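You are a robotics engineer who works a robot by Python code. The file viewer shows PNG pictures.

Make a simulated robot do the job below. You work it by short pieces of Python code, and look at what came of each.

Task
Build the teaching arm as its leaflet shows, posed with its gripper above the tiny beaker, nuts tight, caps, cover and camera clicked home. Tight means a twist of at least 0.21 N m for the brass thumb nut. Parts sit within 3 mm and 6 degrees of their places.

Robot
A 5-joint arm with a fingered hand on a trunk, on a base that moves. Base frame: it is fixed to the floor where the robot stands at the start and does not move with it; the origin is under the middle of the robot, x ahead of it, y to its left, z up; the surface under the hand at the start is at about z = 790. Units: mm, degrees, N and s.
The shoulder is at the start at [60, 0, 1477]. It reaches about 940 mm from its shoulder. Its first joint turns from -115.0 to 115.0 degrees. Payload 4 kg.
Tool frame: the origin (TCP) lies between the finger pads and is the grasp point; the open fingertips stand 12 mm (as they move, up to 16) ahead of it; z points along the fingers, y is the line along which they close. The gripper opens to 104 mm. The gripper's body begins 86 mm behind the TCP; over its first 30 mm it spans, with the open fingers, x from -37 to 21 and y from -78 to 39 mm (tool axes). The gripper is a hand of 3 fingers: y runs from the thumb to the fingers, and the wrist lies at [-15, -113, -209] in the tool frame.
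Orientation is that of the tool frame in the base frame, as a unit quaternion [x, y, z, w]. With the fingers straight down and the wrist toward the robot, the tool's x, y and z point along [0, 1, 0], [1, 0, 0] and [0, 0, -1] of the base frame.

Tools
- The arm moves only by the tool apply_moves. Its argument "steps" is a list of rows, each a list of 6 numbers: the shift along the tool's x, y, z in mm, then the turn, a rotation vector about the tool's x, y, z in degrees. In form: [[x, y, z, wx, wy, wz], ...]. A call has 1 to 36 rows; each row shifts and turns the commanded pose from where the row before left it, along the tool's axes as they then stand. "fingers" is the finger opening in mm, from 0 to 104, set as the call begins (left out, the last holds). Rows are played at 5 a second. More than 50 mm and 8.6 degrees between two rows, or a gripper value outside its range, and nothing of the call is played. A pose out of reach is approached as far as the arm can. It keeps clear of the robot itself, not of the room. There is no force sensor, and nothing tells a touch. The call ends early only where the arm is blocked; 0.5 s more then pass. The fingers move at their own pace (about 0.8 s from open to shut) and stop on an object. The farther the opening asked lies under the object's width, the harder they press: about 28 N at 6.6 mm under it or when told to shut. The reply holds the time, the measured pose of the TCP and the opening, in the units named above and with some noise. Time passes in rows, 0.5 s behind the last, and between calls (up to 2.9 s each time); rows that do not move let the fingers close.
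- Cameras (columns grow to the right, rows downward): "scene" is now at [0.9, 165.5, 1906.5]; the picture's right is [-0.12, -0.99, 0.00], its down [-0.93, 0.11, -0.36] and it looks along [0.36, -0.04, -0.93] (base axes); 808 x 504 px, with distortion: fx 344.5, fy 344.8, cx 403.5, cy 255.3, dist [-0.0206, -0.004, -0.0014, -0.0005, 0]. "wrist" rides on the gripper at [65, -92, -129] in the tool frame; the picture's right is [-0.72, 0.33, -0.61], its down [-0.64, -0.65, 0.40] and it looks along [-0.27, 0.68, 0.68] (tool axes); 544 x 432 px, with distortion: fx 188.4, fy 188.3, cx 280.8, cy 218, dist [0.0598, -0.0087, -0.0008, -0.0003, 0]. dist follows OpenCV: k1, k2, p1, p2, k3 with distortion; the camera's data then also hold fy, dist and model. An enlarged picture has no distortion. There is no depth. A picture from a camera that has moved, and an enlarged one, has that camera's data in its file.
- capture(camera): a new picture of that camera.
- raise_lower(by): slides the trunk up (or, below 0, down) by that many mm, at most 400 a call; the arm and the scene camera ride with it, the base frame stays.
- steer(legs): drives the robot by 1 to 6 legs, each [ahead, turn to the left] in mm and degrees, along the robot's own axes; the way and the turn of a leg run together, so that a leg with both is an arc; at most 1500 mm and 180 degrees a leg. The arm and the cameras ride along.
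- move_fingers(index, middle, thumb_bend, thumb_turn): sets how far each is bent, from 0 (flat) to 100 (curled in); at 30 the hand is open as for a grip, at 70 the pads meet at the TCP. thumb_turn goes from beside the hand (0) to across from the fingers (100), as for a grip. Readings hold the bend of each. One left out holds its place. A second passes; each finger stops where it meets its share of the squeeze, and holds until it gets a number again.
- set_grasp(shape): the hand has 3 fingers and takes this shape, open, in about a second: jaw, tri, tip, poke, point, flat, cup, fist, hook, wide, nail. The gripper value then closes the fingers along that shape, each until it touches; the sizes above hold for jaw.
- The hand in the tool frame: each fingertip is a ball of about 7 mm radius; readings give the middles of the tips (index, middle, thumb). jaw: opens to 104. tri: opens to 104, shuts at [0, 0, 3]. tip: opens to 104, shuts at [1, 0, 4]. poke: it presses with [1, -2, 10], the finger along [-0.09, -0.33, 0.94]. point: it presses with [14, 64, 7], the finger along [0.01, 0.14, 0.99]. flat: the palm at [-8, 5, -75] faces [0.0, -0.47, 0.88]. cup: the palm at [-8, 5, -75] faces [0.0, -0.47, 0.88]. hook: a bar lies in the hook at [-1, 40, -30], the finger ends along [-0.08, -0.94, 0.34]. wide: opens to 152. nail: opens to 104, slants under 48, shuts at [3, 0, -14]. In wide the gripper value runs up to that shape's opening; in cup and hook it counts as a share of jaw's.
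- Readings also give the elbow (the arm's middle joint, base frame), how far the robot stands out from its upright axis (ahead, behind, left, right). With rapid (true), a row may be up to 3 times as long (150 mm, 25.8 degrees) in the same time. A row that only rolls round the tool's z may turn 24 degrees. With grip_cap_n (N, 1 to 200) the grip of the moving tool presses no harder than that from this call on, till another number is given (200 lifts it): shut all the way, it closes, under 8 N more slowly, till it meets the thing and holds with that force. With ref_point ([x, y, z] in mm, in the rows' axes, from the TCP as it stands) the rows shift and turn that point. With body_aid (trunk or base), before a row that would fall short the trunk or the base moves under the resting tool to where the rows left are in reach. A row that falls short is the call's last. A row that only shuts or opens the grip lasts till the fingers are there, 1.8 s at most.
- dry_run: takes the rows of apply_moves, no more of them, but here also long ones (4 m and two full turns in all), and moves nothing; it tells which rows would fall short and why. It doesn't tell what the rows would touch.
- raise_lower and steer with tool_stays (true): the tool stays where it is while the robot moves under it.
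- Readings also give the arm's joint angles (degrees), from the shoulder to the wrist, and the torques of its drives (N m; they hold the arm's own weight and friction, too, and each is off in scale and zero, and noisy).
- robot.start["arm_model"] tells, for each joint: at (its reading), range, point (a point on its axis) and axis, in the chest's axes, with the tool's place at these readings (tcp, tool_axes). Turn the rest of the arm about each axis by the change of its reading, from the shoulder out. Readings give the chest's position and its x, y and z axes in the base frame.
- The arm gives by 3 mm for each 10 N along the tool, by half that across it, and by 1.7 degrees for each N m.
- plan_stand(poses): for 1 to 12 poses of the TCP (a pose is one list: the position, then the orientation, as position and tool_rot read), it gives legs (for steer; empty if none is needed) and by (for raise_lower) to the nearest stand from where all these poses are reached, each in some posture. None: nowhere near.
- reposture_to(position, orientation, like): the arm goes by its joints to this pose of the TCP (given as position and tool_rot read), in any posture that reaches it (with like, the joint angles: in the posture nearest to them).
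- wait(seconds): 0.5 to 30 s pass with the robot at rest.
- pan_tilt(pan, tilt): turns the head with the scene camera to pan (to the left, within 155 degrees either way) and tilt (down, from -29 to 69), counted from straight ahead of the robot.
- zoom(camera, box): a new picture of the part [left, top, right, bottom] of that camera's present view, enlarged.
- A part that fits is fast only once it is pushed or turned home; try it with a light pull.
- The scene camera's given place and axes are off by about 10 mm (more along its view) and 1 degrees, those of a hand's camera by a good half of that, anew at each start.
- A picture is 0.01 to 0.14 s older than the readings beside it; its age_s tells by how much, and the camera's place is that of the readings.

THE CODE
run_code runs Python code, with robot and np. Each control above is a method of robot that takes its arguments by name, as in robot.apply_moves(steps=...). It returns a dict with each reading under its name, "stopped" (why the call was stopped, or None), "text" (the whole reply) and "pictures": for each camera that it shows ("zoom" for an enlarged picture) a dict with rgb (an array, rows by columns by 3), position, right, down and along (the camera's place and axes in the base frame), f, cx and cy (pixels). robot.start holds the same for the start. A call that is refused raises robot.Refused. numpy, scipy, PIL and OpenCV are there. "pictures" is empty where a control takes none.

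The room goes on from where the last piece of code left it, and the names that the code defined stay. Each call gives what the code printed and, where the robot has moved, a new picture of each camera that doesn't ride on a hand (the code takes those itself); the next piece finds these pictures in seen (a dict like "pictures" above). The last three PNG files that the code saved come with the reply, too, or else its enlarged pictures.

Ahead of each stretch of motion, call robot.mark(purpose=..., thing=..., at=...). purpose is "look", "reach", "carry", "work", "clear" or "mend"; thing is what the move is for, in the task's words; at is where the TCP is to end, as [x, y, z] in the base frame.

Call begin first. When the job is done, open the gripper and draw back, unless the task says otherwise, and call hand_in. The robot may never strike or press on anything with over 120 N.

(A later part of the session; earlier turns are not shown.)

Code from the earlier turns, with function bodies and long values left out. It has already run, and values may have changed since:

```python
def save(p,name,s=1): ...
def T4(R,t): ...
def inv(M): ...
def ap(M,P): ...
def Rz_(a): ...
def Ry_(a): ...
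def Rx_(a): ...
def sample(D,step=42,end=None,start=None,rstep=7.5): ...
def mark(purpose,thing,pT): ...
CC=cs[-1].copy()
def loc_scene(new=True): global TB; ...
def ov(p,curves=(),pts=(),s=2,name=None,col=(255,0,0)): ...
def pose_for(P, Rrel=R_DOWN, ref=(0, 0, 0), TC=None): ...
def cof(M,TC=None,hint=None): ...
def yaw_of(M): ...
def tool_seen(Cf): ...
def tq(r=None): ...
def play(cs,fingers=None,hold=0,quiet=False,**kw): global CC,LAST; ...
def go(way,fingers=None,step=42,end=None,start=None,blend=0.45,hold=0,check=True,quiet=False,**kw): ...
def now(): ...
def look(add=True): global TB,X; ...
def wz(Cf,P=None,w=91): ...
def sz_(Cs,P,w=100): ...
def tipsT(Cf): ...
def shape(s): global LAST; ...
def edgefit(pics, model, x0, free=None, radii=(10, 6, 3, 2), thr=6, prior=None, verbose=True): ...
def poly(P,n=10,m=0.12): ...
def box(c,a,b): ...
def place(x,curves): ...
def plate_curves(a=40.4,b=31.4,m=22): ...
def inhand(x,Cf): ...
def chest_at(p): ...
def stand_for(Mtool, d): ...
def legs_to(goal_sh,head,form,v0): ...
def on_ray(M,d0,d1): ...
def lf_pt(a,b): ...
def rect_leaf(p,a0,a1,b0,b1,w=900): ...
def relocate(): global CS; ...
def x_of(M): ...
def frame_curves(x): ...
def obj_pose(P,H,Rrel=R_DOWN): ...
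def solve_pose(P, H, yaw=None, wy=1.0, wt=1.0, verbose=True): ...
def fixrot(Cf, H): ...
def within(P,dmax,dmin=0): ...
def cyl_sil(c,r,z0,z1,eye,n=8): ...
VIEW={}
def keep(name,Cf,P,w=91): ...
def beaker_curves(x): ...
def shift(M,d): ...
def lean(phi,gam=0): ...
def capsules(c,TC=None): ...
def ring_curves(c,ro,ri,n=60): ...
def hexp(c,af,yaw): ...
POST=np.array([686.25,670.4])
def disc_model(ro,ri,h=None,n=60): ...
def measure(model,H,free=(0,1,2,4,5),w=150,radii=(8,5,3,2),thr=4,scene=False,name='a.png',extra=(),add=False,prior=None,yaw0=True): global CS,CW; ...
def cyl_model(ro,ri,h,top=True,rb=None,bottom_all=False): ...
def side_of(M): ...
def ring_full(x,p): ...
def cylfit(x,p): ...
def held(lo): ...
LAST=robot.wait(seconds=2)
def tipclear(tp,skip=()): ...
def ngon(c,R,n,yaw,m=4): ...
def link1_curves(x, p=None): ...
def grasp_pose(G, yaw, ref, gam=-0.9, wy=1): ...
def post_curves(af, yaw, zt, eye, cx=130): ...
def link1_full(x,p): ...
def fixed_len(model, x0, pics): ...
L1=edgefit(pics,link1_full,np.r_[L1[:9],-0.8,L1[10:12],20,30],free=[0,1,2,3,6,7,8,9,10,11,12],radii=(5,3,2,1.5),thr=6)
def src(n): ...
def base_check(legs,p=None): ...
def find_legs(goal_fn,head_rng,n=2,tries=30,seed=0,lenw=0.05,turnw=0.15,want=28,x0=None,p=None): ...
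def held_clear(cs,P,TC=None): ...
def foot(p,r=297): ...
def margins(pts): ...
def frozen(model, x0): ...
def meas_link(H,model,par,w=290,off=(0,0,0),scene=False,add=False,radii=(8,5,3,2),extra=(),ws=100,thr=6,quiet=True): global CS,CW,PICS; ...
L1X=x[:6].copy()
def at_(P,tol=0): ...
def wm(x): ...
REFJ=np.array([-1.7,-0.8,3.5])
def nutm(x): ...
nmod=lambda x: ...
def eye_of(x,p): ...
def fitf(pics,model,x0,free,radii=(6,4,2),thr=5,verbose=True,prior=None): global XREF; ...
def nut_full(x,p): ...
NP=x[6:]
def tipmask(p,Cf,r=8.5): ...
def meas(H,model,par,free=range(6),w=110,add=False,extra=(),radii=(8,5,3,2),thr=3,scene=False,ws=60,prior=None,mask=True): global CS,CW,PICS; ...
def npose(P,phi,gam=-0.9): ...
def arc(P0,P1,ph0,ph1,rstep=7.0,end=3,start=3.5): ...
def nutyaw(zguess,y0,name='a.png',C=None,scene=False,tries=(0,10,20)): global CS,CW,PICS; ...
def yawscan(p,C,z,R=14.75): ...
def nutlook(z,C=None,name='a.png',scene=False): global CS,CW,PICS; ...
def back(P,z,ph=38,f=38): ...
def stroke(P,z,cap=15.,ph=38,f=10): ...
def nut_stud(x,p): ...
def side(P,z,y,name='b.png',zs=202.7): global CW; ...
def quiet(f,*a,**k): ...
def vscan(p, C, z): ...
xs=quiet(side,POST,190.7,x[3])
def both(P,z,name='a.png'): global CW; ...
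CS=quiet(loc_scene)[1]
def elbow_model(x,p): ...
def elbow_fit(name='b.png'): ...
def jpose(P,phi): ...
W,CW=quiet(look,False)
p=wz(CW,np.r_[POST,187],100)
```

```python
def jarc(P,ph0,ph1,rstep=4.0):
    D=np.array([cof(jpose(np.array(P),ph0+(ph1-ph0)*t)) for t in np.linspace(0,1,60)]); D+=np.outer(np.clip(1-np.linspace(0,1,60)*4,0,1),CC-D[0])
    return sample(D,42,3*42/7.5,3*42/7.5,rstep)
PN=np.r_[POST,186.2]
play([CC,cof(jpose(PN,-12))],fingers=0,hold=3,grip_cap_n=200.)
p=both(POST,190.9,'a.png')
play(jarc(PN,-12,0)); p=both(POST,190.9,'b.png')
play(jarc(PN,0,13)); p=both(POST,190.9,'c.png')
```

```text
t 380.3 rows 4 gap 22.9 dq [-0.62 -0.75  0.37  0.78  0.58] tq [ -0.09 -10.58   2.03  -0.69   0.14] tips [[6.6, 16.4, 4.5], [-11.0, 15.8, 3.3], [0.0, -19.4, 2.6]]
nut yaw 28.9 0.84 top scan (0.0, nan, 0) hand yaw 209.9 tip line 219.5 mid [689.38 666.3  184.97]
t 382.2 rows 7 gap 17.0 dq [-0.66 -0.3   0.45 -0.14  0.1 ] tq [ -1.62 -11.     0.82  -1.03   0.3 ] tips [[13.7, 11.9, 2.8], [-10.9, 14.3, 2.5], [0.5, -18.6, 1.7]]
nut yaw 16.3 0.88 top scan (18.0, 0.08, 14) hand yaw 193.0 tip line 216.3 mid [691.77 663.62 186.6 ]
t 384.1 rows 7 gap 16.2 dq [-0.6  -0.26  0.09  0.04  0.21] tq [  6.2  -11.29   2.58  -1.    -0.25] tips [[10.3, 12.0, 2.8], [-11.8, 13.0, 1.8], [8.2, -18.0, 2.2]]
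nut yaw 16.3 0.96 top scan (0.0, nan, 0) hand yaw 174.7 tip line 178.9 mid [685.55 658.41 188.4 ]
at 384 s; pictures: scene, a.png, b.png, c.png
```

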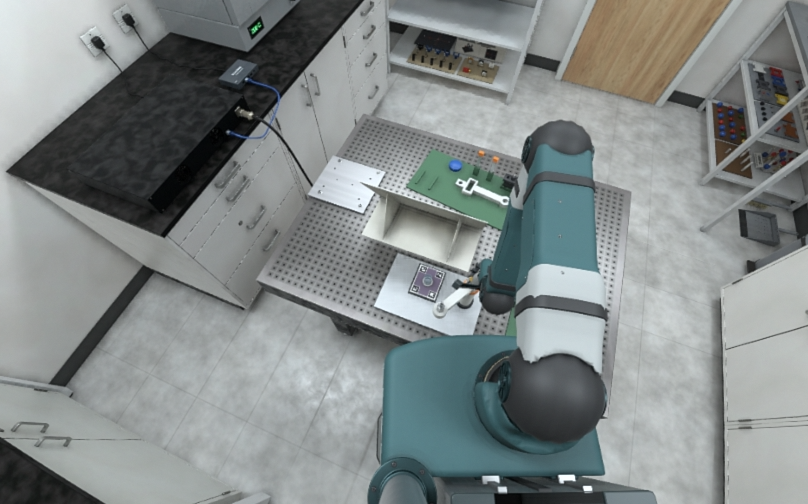

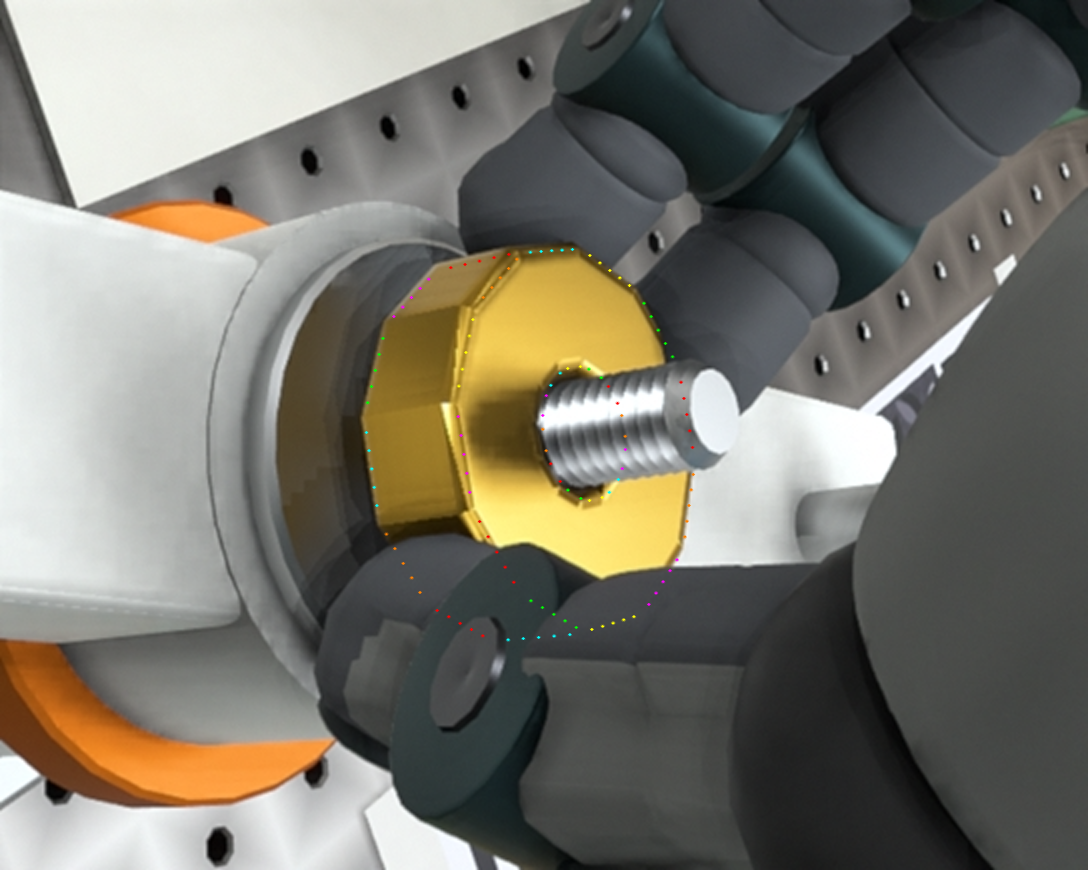

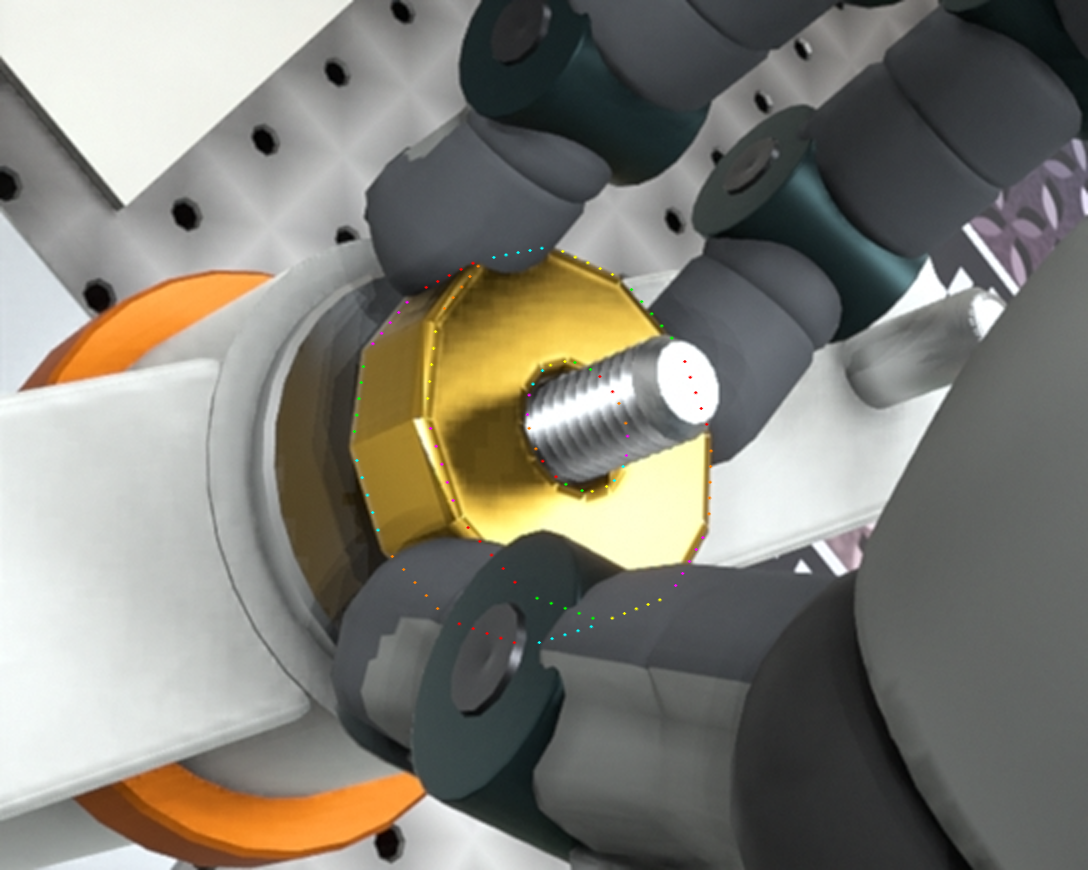

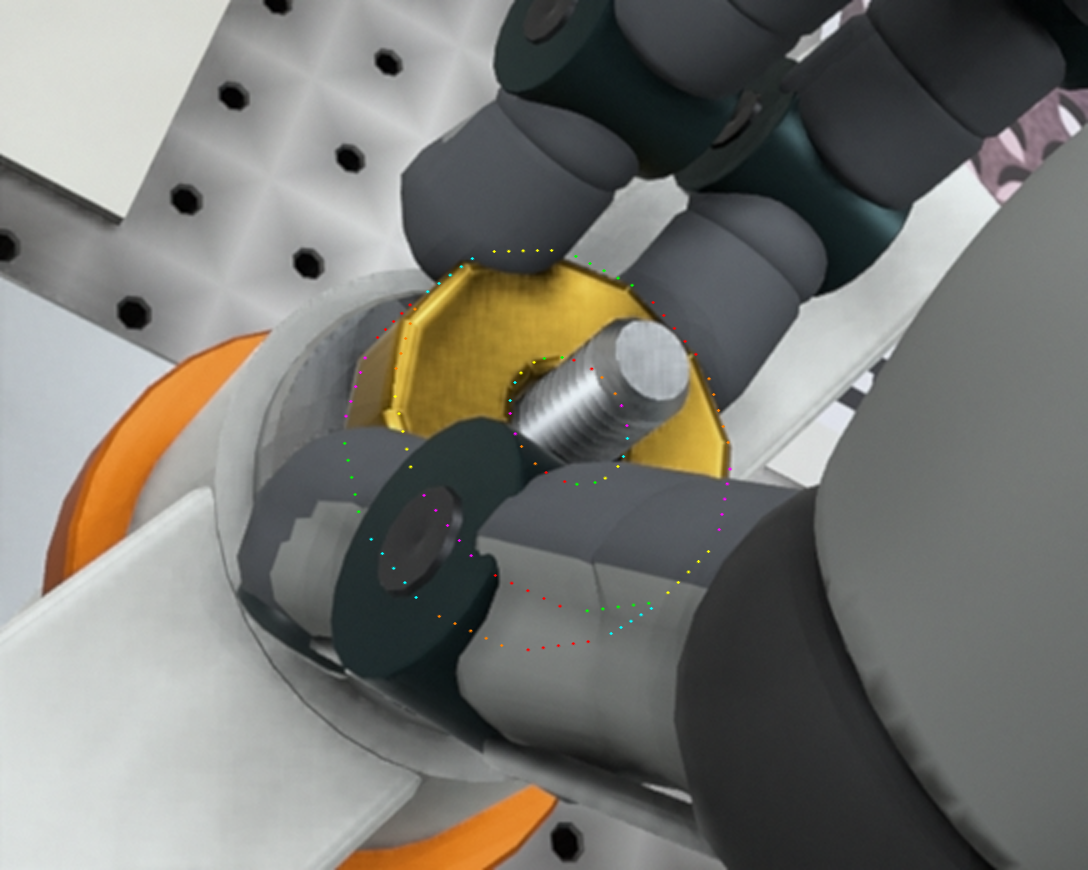

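```python
def tqavg(n=6): return np.mean([tq(robot.capture(camera='wrist')) for _ in range(n)],0)
print('loaded',tqavg())
play([CC],fingers=42,hold=1); print('free',tqavg())
W,CW=quiet(look,False); p=wz(CW,np.r_[POST,187],100); print(vscan(p,POST,190.9))
play(jarc(np.r_[POST,187.2],13,-24,rstep=8),hold=1)
pold=VIEW['nutside'][-1]
xs=quiet(side,POST,190.8,16.3); p=VIEW['nutside'][-1]; print(vscan(p,POST,xs[2]))
save(np.vstack([pold['rgb'][90:350],p['rgb'][90:350]]),'a.png',2)
```

```text
Traceback (most recent call last):
  File "code149", line 3, in <module>
    print('loaded',tqavg())
                   ~~~~~^^
  File "code149", line 2, in tqavg
    def tqavg(n=6): return np.mean([tq(robot.capture(camera='wrist')) for _ in range(n)],0)
                                    ~~^^^^^^^^^^^^^^^^^^^^^^^^^^^^^^^
  File "code29", line 2, in tq
    def tq(r=None): return np.array((r or LAST)['joint torques'])[JI]
                                    ~~~~~~~~~~~^^^^^^^^^^^^^^^^^
KeyError: 'joint torques'
at 384 s; pictures: none, as the robot has not moved
```

```python
play([CC],fingers=42,hold=1)
W,CW=quiet(look,False); p=wz(CW,np.r_[POST,187],100); print(vscan(p,POST,190.9))
play(jarc(np.r_[POST,187.2],13,-24,rstep=8),hold=1)
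pold=VIEW['nutside'][-1]
xs=quiet(side,POST,190.8,16.3); p=VIEW['nutside'][-1]; print(vscan(p,POST,xs[2]))
save(np.vstack([pold['rgb'][90:350],p['rgb'][90:350]]),'a.png',2)
```

```text
t 385.3 rows 1 gap 42.8 dq [-0.7  -0.56  0.29  0.34  0.31] tq [ -0.32 -10.98   1.52  -0.76   0.07] tips [[6.3, 28.0, 3.3], [-10.4, 27.7, 3.6], [0.6, -30.2, 3.2]]
(np.float64(26.9), np.float64(0.85))
t 387.5 rows 10 gap 43.0 dq [-0.7  -0.52  0.46  0.1   0.18] tq [  0.42 -10.46   1.53  -0.83   0.19] tips [[6.3, 28.0, 3.3], [-10.4, 27.7, 3.6], [0.3, -28.6, 3.3]]
side: nut z 190.74 stud over nut 12.54 tips mid [689.93 665.55 185.98]
(np.float64(22.7), np.float64(0.79))
at 388 s; pictures: scene, b.png, a.png
```

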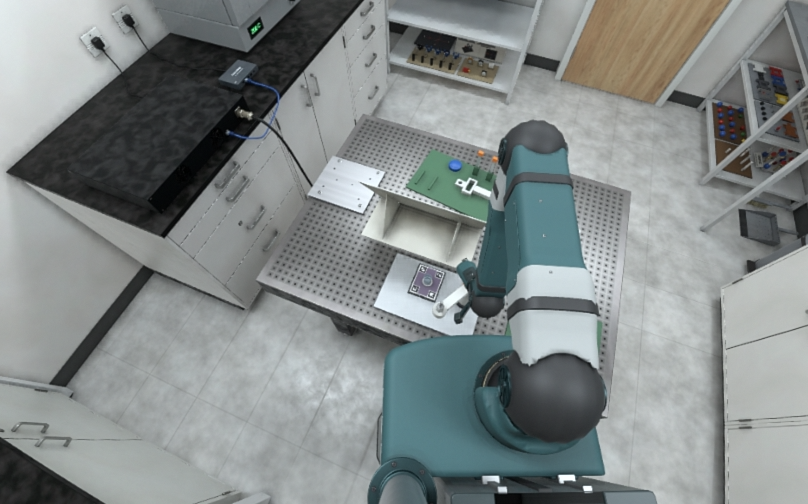

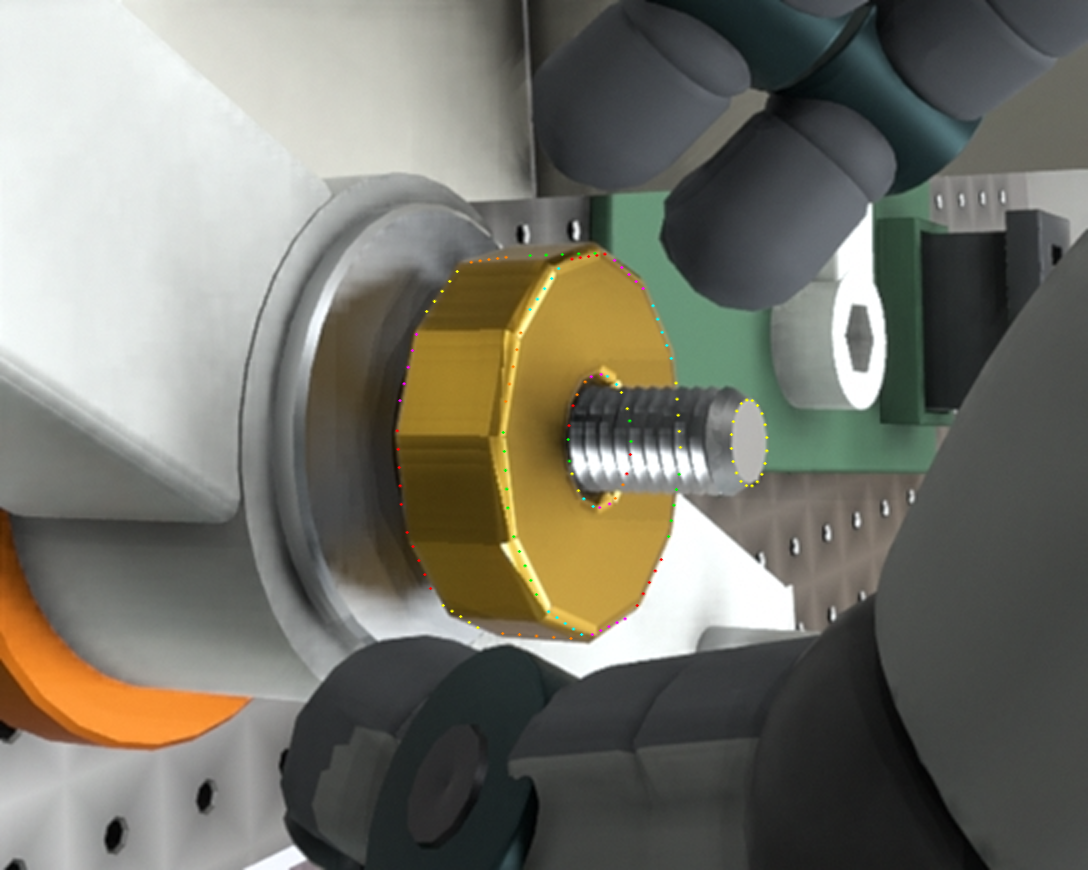

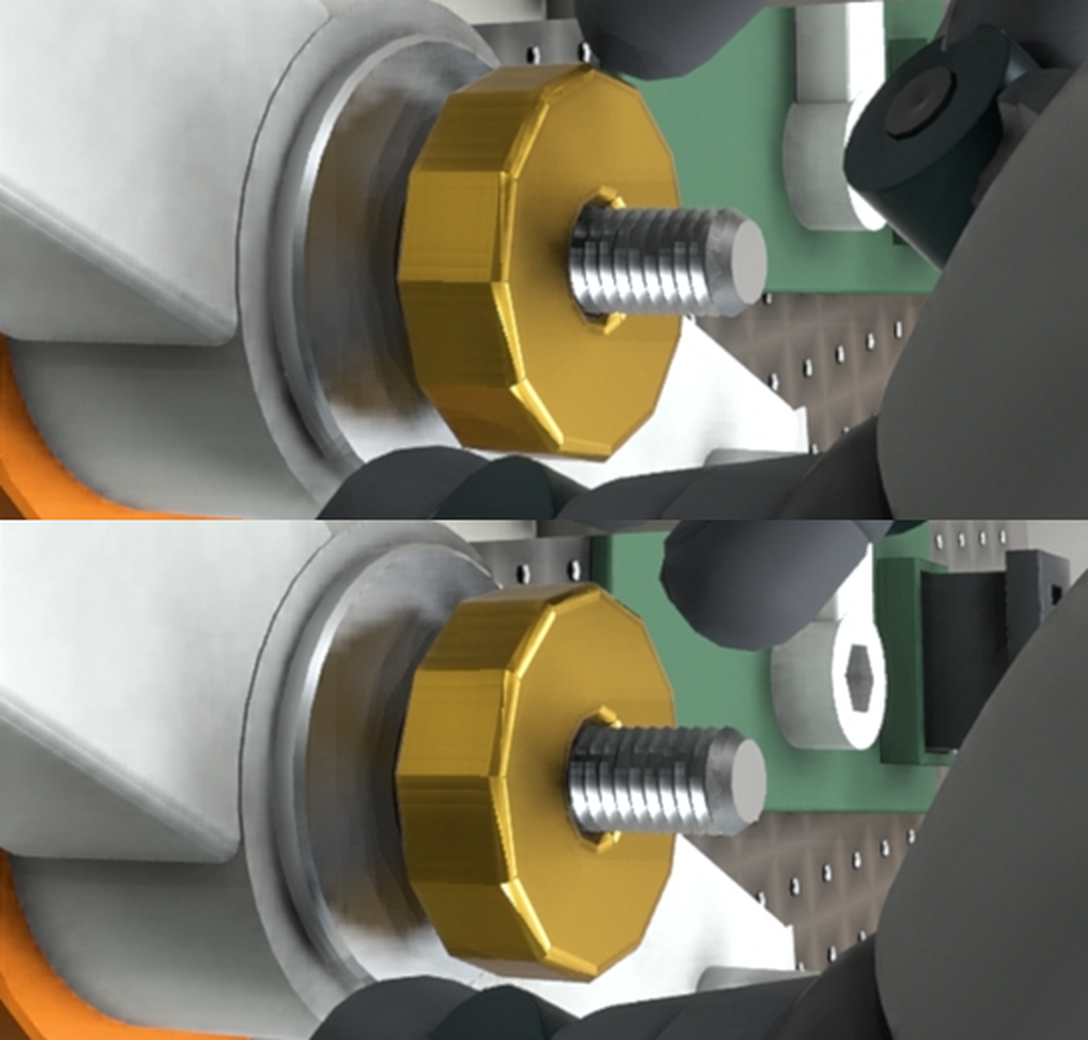

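```python
PN=np.r_[POST,186.0]
def both(P,z,name='a.png'):
    global CW
    W,CW=quiet(look,False); p=wz(CW,np.r_[P[:2],z-4],100); p['mask']=tipmask(p,CW)
    v=vscan(p,P,z); ov(p,nut_full(np.r_[P[:2],z,v[0],0,0,NP],p),name=name)
    print('nut yaw',float(v[0]),float(v[1]),'hand yaw %.1f'%yaw_of(tool_seen(CW))); return p
mark('work','brass thumb nut',PN)
play([CC,cof(jpose(PN,-24))],fingers=12,hold=2,grip_cap_n=16.)
p=both(POST,190.7,'a.png')
play(jarc(PN,-24,3.5,rstep=6)); p=both(POST,190.7,'b.png')
```

```text
t 388.6 rows 3 gap 23.8 dq [-0.71 -0.41  0.41  0.05  0.08] tq [ -2.13 -10.91   1.32  -0.98   0.25] tips [[5.5, 17.1, 2.1], [-10.3, 17.9, 3.0], [0.4, -21.0, 3.5]]
nut yaw 21.2 0.53 hand yaw 224.9
t 390.9 rows 9 gap 21.2 dq [-0.67 -0.54  0.32  0.55  0.21] tq [  0.05 -13.64  -0.07  -2.06   0.38] tips [[4.9, 16.8, 3.6], [-12.7, 14.6, 2.5], [-0.8, -20.0, 3.0]]
nut yaw 11.9 0.8 hand yaw 187.9
at 391 s; pictures: scene, a.png, b.png
```

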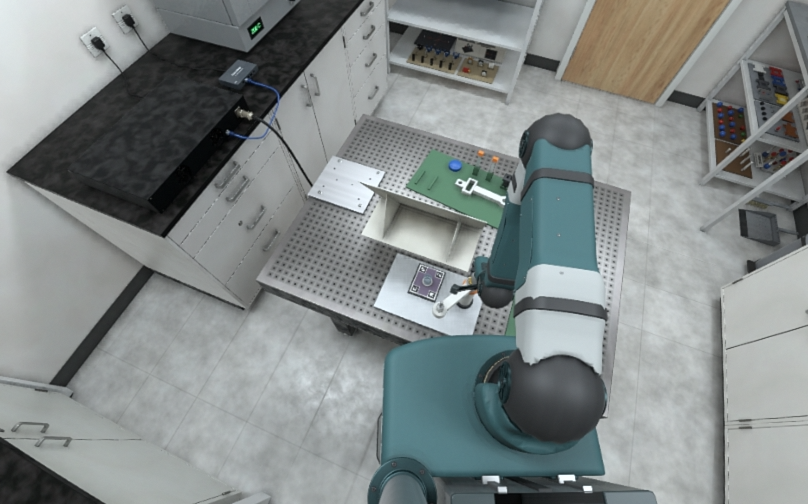

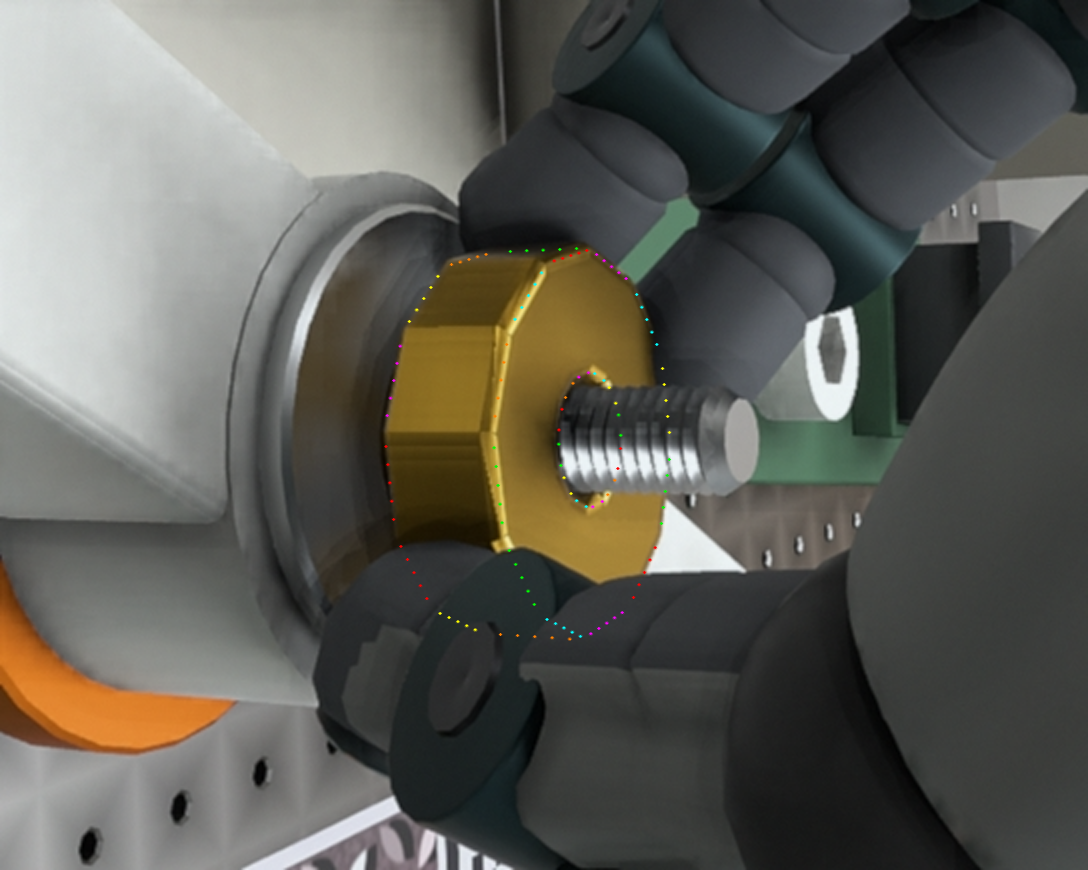

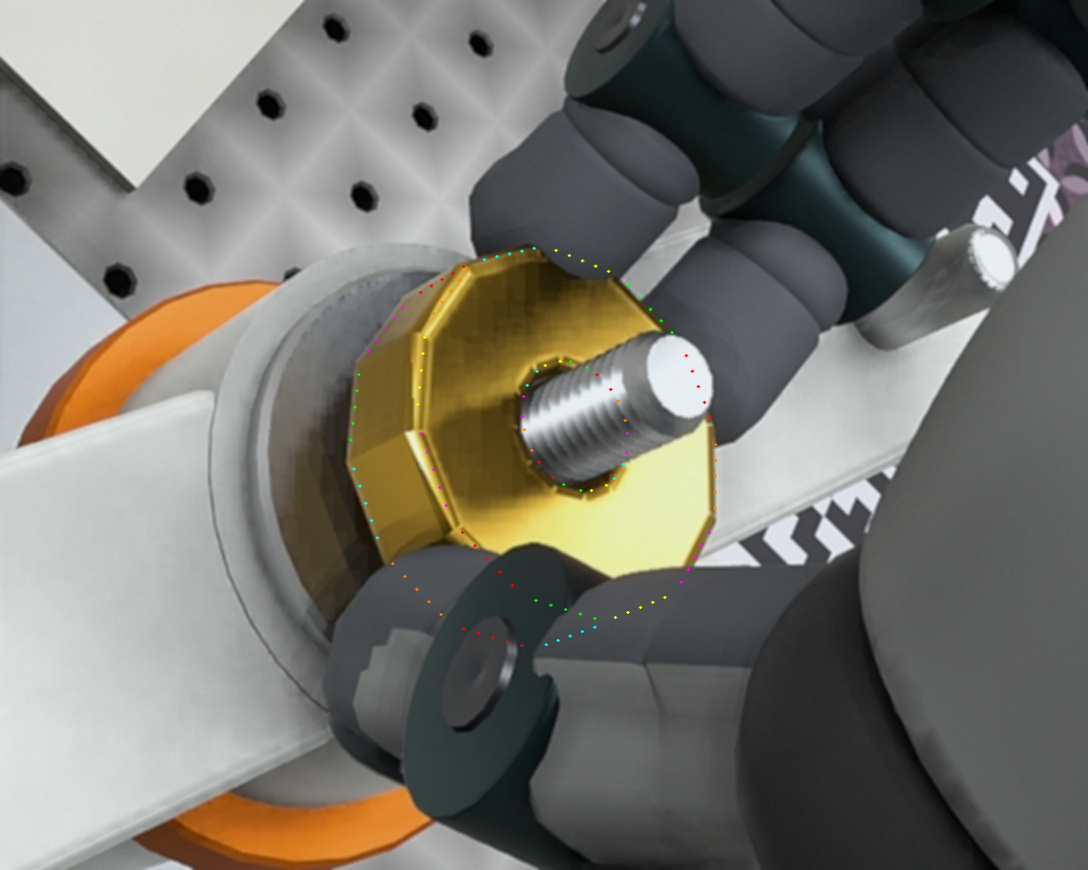

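```python
play(jarc(PN,3.5,15,rstep=6)); p=both(POST,190.6,'b.png'); print(yawscan(p,POST,190.3))
CS=quiet(loc_scene)[1]; xe=elbow_fit('c.png')
```

```text
t 392.2 rows 5 gap 22.1 dq [-0.63 -0.37  0.3   0.45 -0.05] tq [  1.82 -12.58   0.54  -1.91   0.22] tips [[6.2, 16.8, 3.3], [-10.8, 15.4, 2.6], [-0.2, -20.5, 3.5]]
nut yaw 29.0 0.81 hand yaw 172.3
(np.float64(2.0), np.float64(0.01), np.float64(0.2), array([11.67,  0.03, -2.97]), 9)
fit [686.16 670.1  172.89 -29.89   0.     1.25] inl 109 / 128 sd [0.01 0.03]
at 392 s; pictures: scene, b.png, c.png
```

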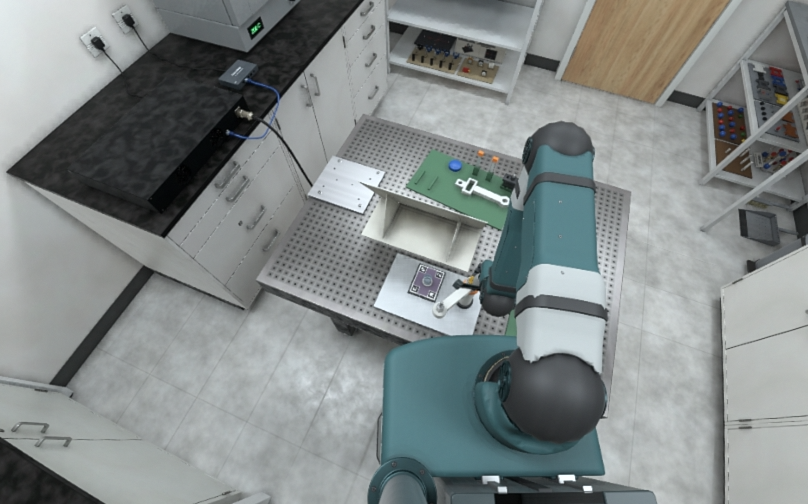

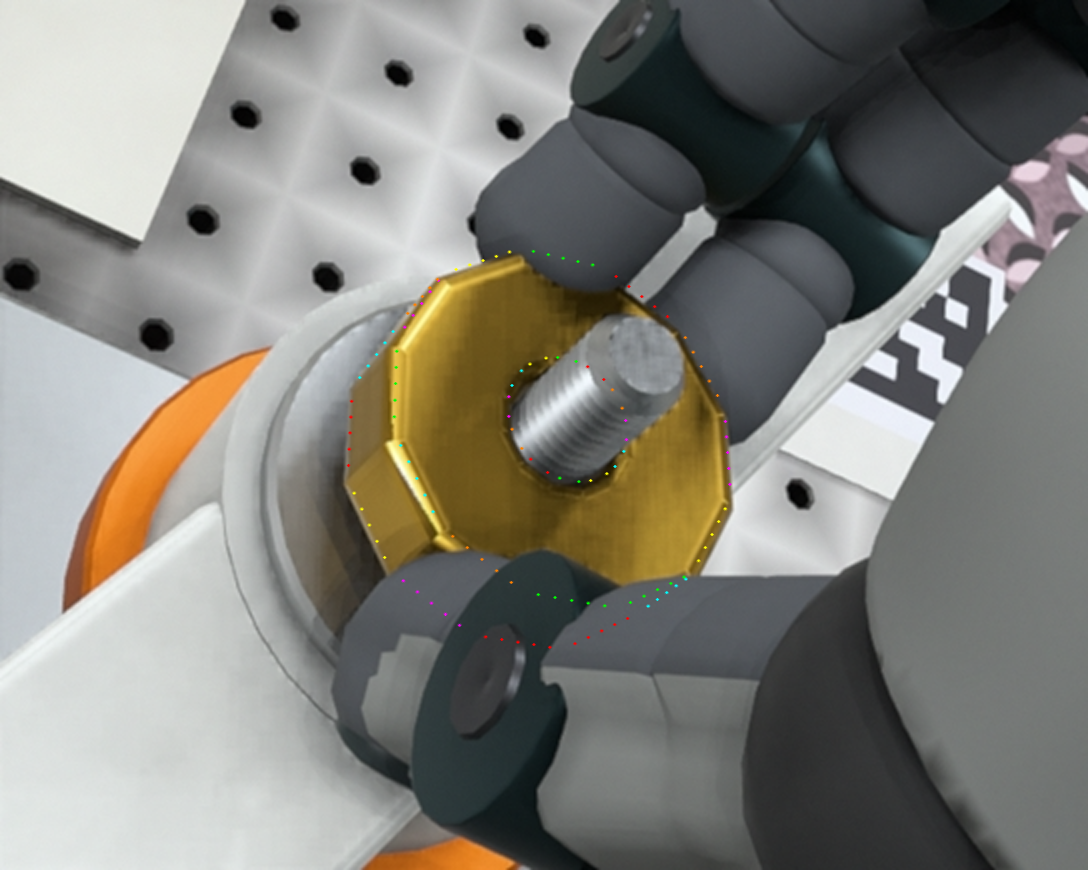

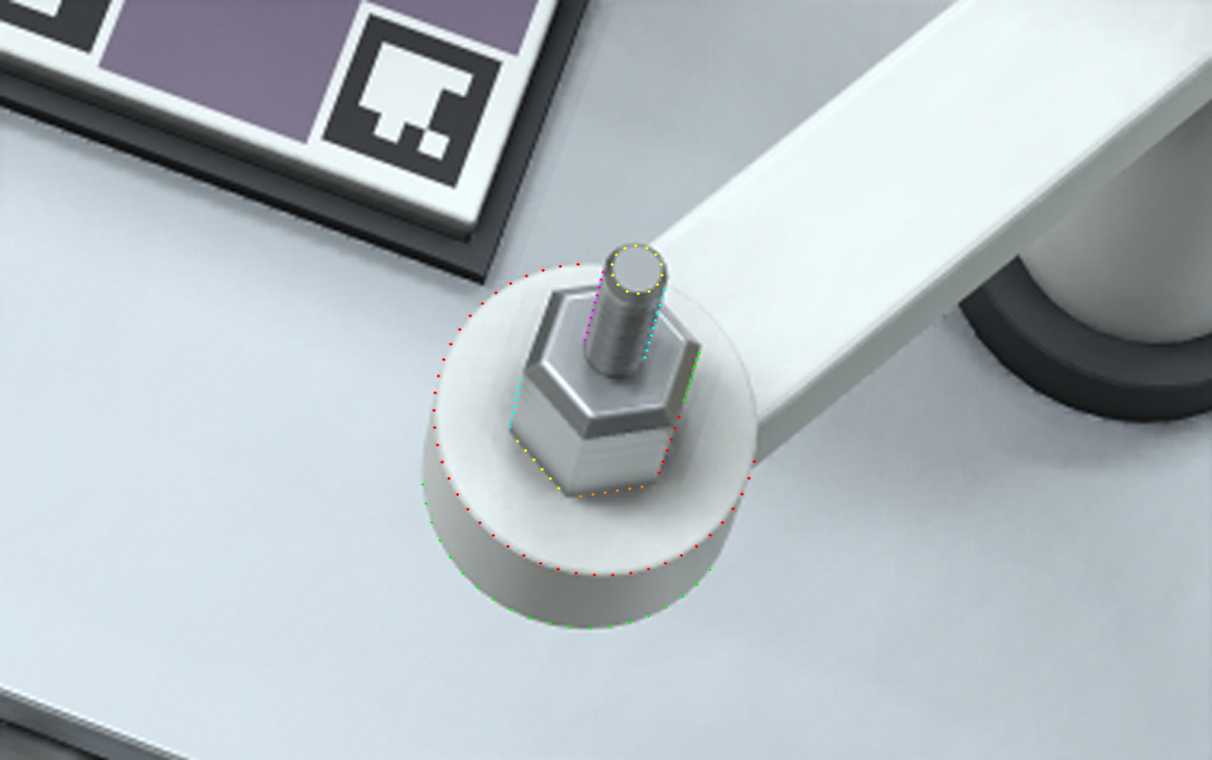

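```python
def jstroke(P,z,y,ph_from,ph0=-20,ph1=16,cap=16.,zs=202.7):
    PN=np.r_[P[:2],z-4.6]
    play([CC],fingers=40,hold=1,quiet=True)
    play(jarc(PN,ph_from,ph0,rstep=8),quiet=True)
    xs=quiet(side,P,z,y,zs=zs); y0=vscan(VIEW['nutside'][-1],P,xs[2])[0]
    play([CC,cof(jpose(PN,ph0))],fingers=12,hold=1,quiet=True,grip_cap_n=float(cap)); h0=yaw_of(now())
    play(jarc(PN,ph0,ph1,rstep=6)); dh=h0-yaw_of(now())
    p=both(P,xs[2]-0.15); y1=vscan(p,P,xs[2]-0.15)[0]; lag=(y1-y0+dh+15)%30-15
    print('  start %.1f end %.1f hand %.1f lag(mod 30) %.1f'%(y0,y1,dh,lag)); return xs[2]-0.15,y1,lag
z,y,ph=190.5,29,15
for i in range(3):
    z,y,lag=jstroke(POST,z,y,ph); ph=16
    if abs(lag)>7: break
CS=quiet(loc_scene)[1]; xe=elbow_fit('c.png')
```

```text
side: nut z 190.49 stud over nut 12.72 tips mid [687.87 666.51 186.03]
t 399.2 rows 12 gap 24.0 dq [-0.62 -0.46  0.43  0.23  0.2 ] tq [  0.88 -12.4    0.13  -2.07   0.32] tips [[6.3, 18.4, 2.3], [-10.7, 15.8, 2.5], [0.2, -18.9, 2.0]]
nut yaw 17.4 0.24 hand yaw 170.9
  start 27.5 end 17.4 hand 49.5 lag(mod 30) 9.4
fit [686.16 670.1  172.89 -30.11   0.     0.96] inl 108 / 128 sd [0.01 0.03]
at 399 s; pictures: scene, b.png, a.png, c.png
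```

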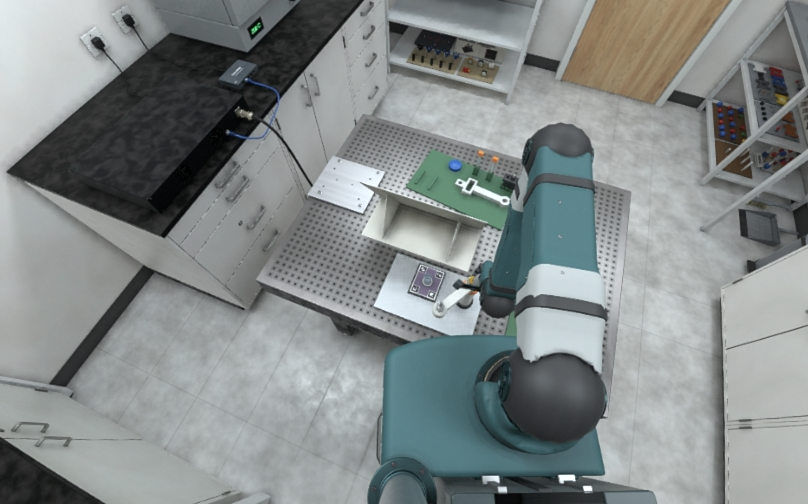

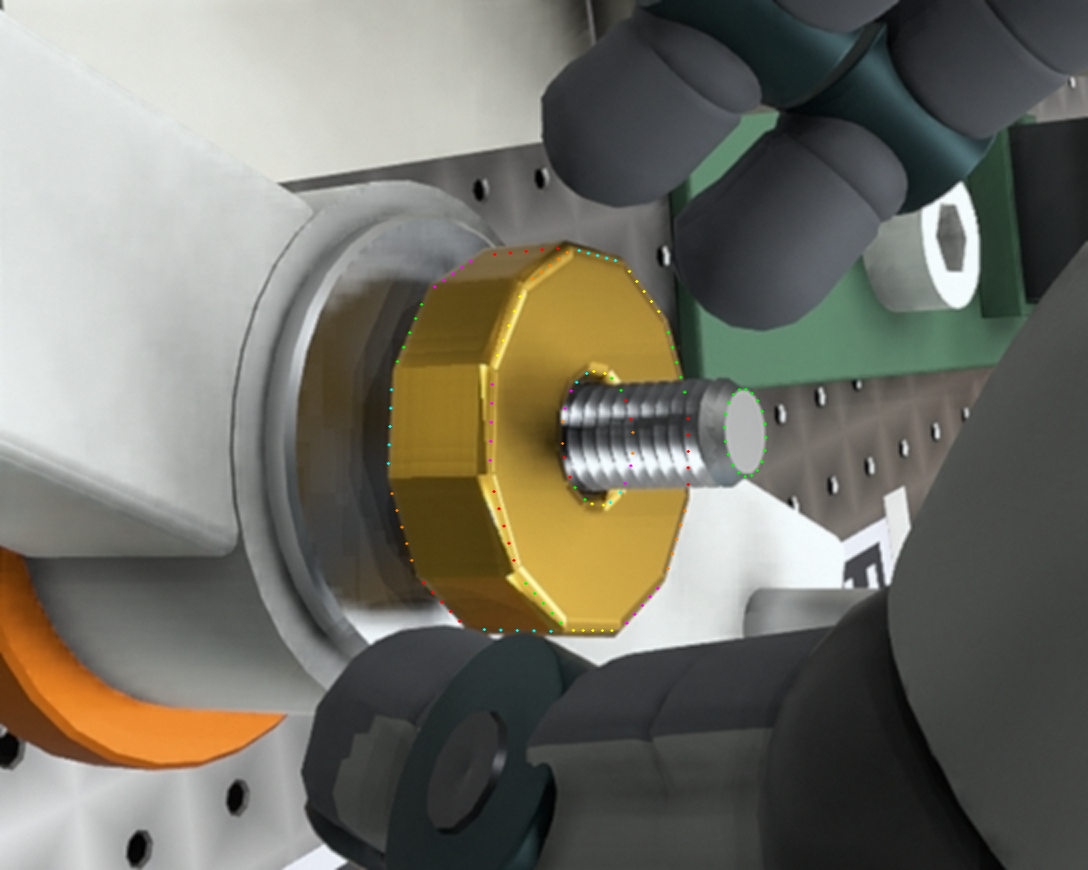

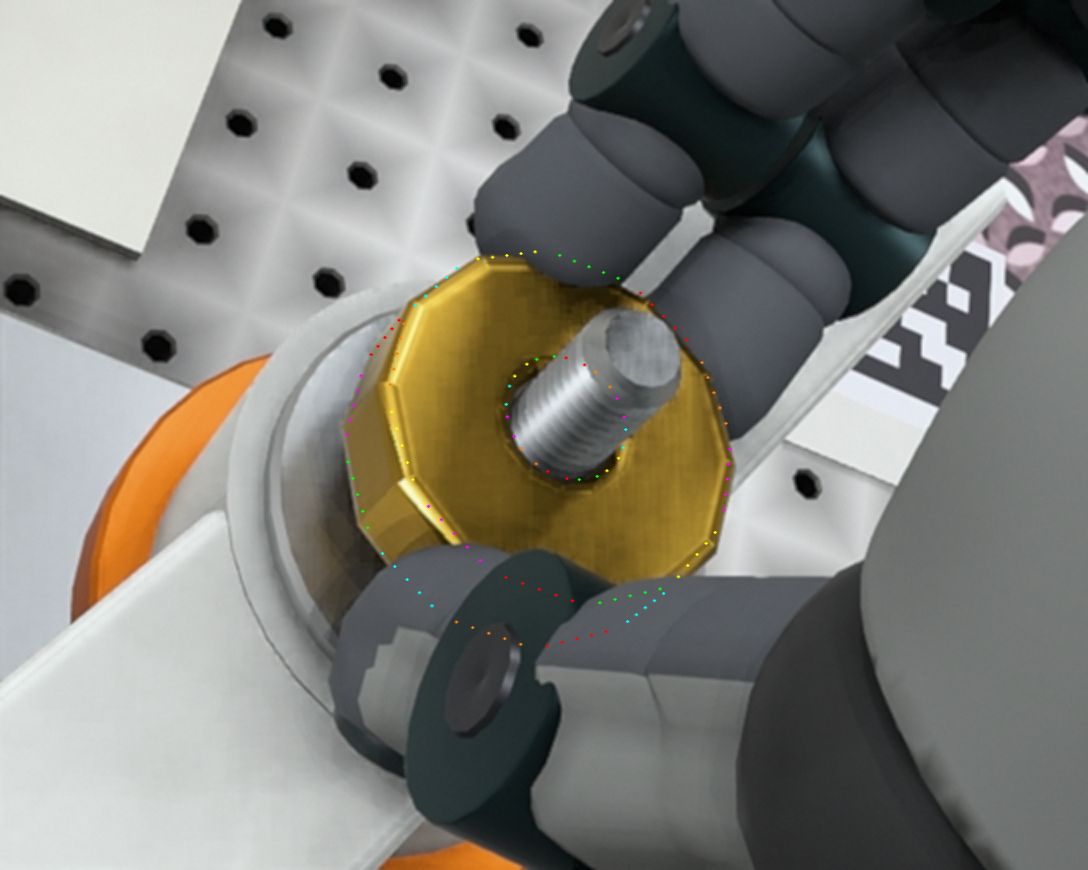

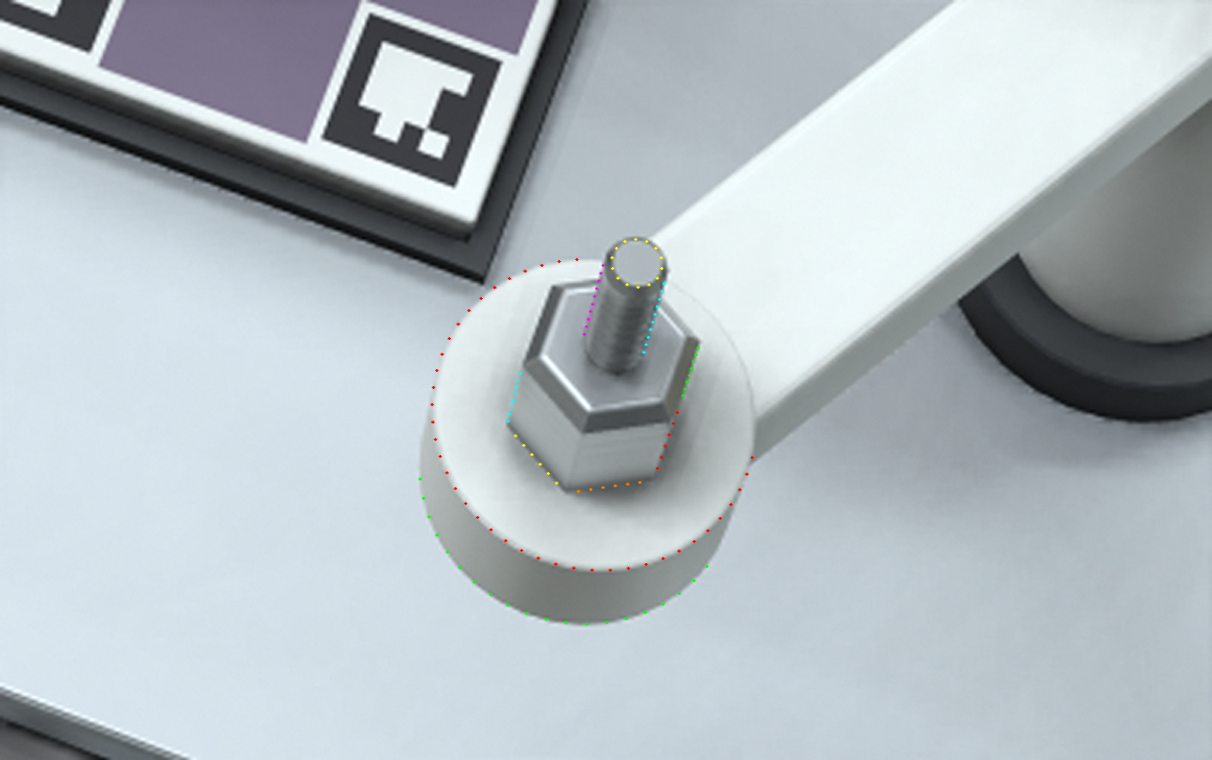

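```python
def elbow_fit(name='b.png'):
    global XE
    p=sz_(CS,place(L1X,[[130,0,15]])[0],50); x0=XE.copy(); x=edgefit([p],frozen(elbow_model,x0),x0,free=[3,5],radii=(8,5,3,2),verbose=False); ov(p,frozen(elbow_model,x)(x,p),s=1.5,name=name); XE=x; print('link yaw %.2f droop %.2f'%(x[3],x[5])); return x
XE=xe.copy(); y=9
for i in range(3):
    z,y,lag=jstroke(POST,z,y,16,cap=18)
    CS=quiet(loc_scene)[1]; xe=elbow_fit('c.png')
    t=np.array(LAST['fingertips'])
    if t[0,0]>8.5 or t[2,0]<-2.5 or t[2,0]>3: break
```

```text
side: nut z 190.31 stud over nut 12.94 tips mid [687.63 666.2  184.99]
t 406.5 rows 12 gap 22.7 dq [-0.58 -0.62  0.38  0.64  0.3 ] tq [  1.62 -13.17  -0.94  -2.29   0.33] tips [[7.5, 18.1, 4.2], [-11.2, 15.8, 2.0], [0.0, -19.5, 1.3]]
nut yaw 26.5 0.87 hand yaw 170.7
  start 10.4 end 26.5 hand 49.5 lag(mod 30) 5.6
link yaw -30.11 droop 0.57
side: nut z 189.94 stud over nut 13.01 tips mid [688.33 667.01 184.45]
t 413.8 rows 12 gap 23.3 dq [-0.55 -0.62  0.66  0.26  0.2 ] tq [  1.61 -12.03   0.48  -1.75   0.17] tips [[6.0, 17.7, 2.6], [-11.8, 15.7, 3.3], [-1.6, -18.3, 3.0]]
nut yaw 17.1 0.29 hand yaw 171.1
  start 25.9 end 17.1 hand 49.5 lag(mod 30) 10.7
link yaw -30.11 droop 0.15
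side: nut z 190.01 stud over nut 13.31 tips mid [688.23 666.83 184.74]
t 421.1 rows 12 gap 21.2 dq [-0.36 -0.75  0.64  0.51 -0.1 ] tq [  0.72 -13.53  -0.52  -2.54   0.46] tips [[7.2, 18.2, 3.8], [-11.0, 14.8, 2.4], [-0.2, -18.3, 3.4]]
nut yaw 25.9 0.89 hand yaw 171.2
  start 8.4 end 25.9 hand 49.5 lag(mod 30) 7.0
link yaw -30.33 droop -0.08
at 421 s; pictures: scene, b.png, a.png, c.png
```

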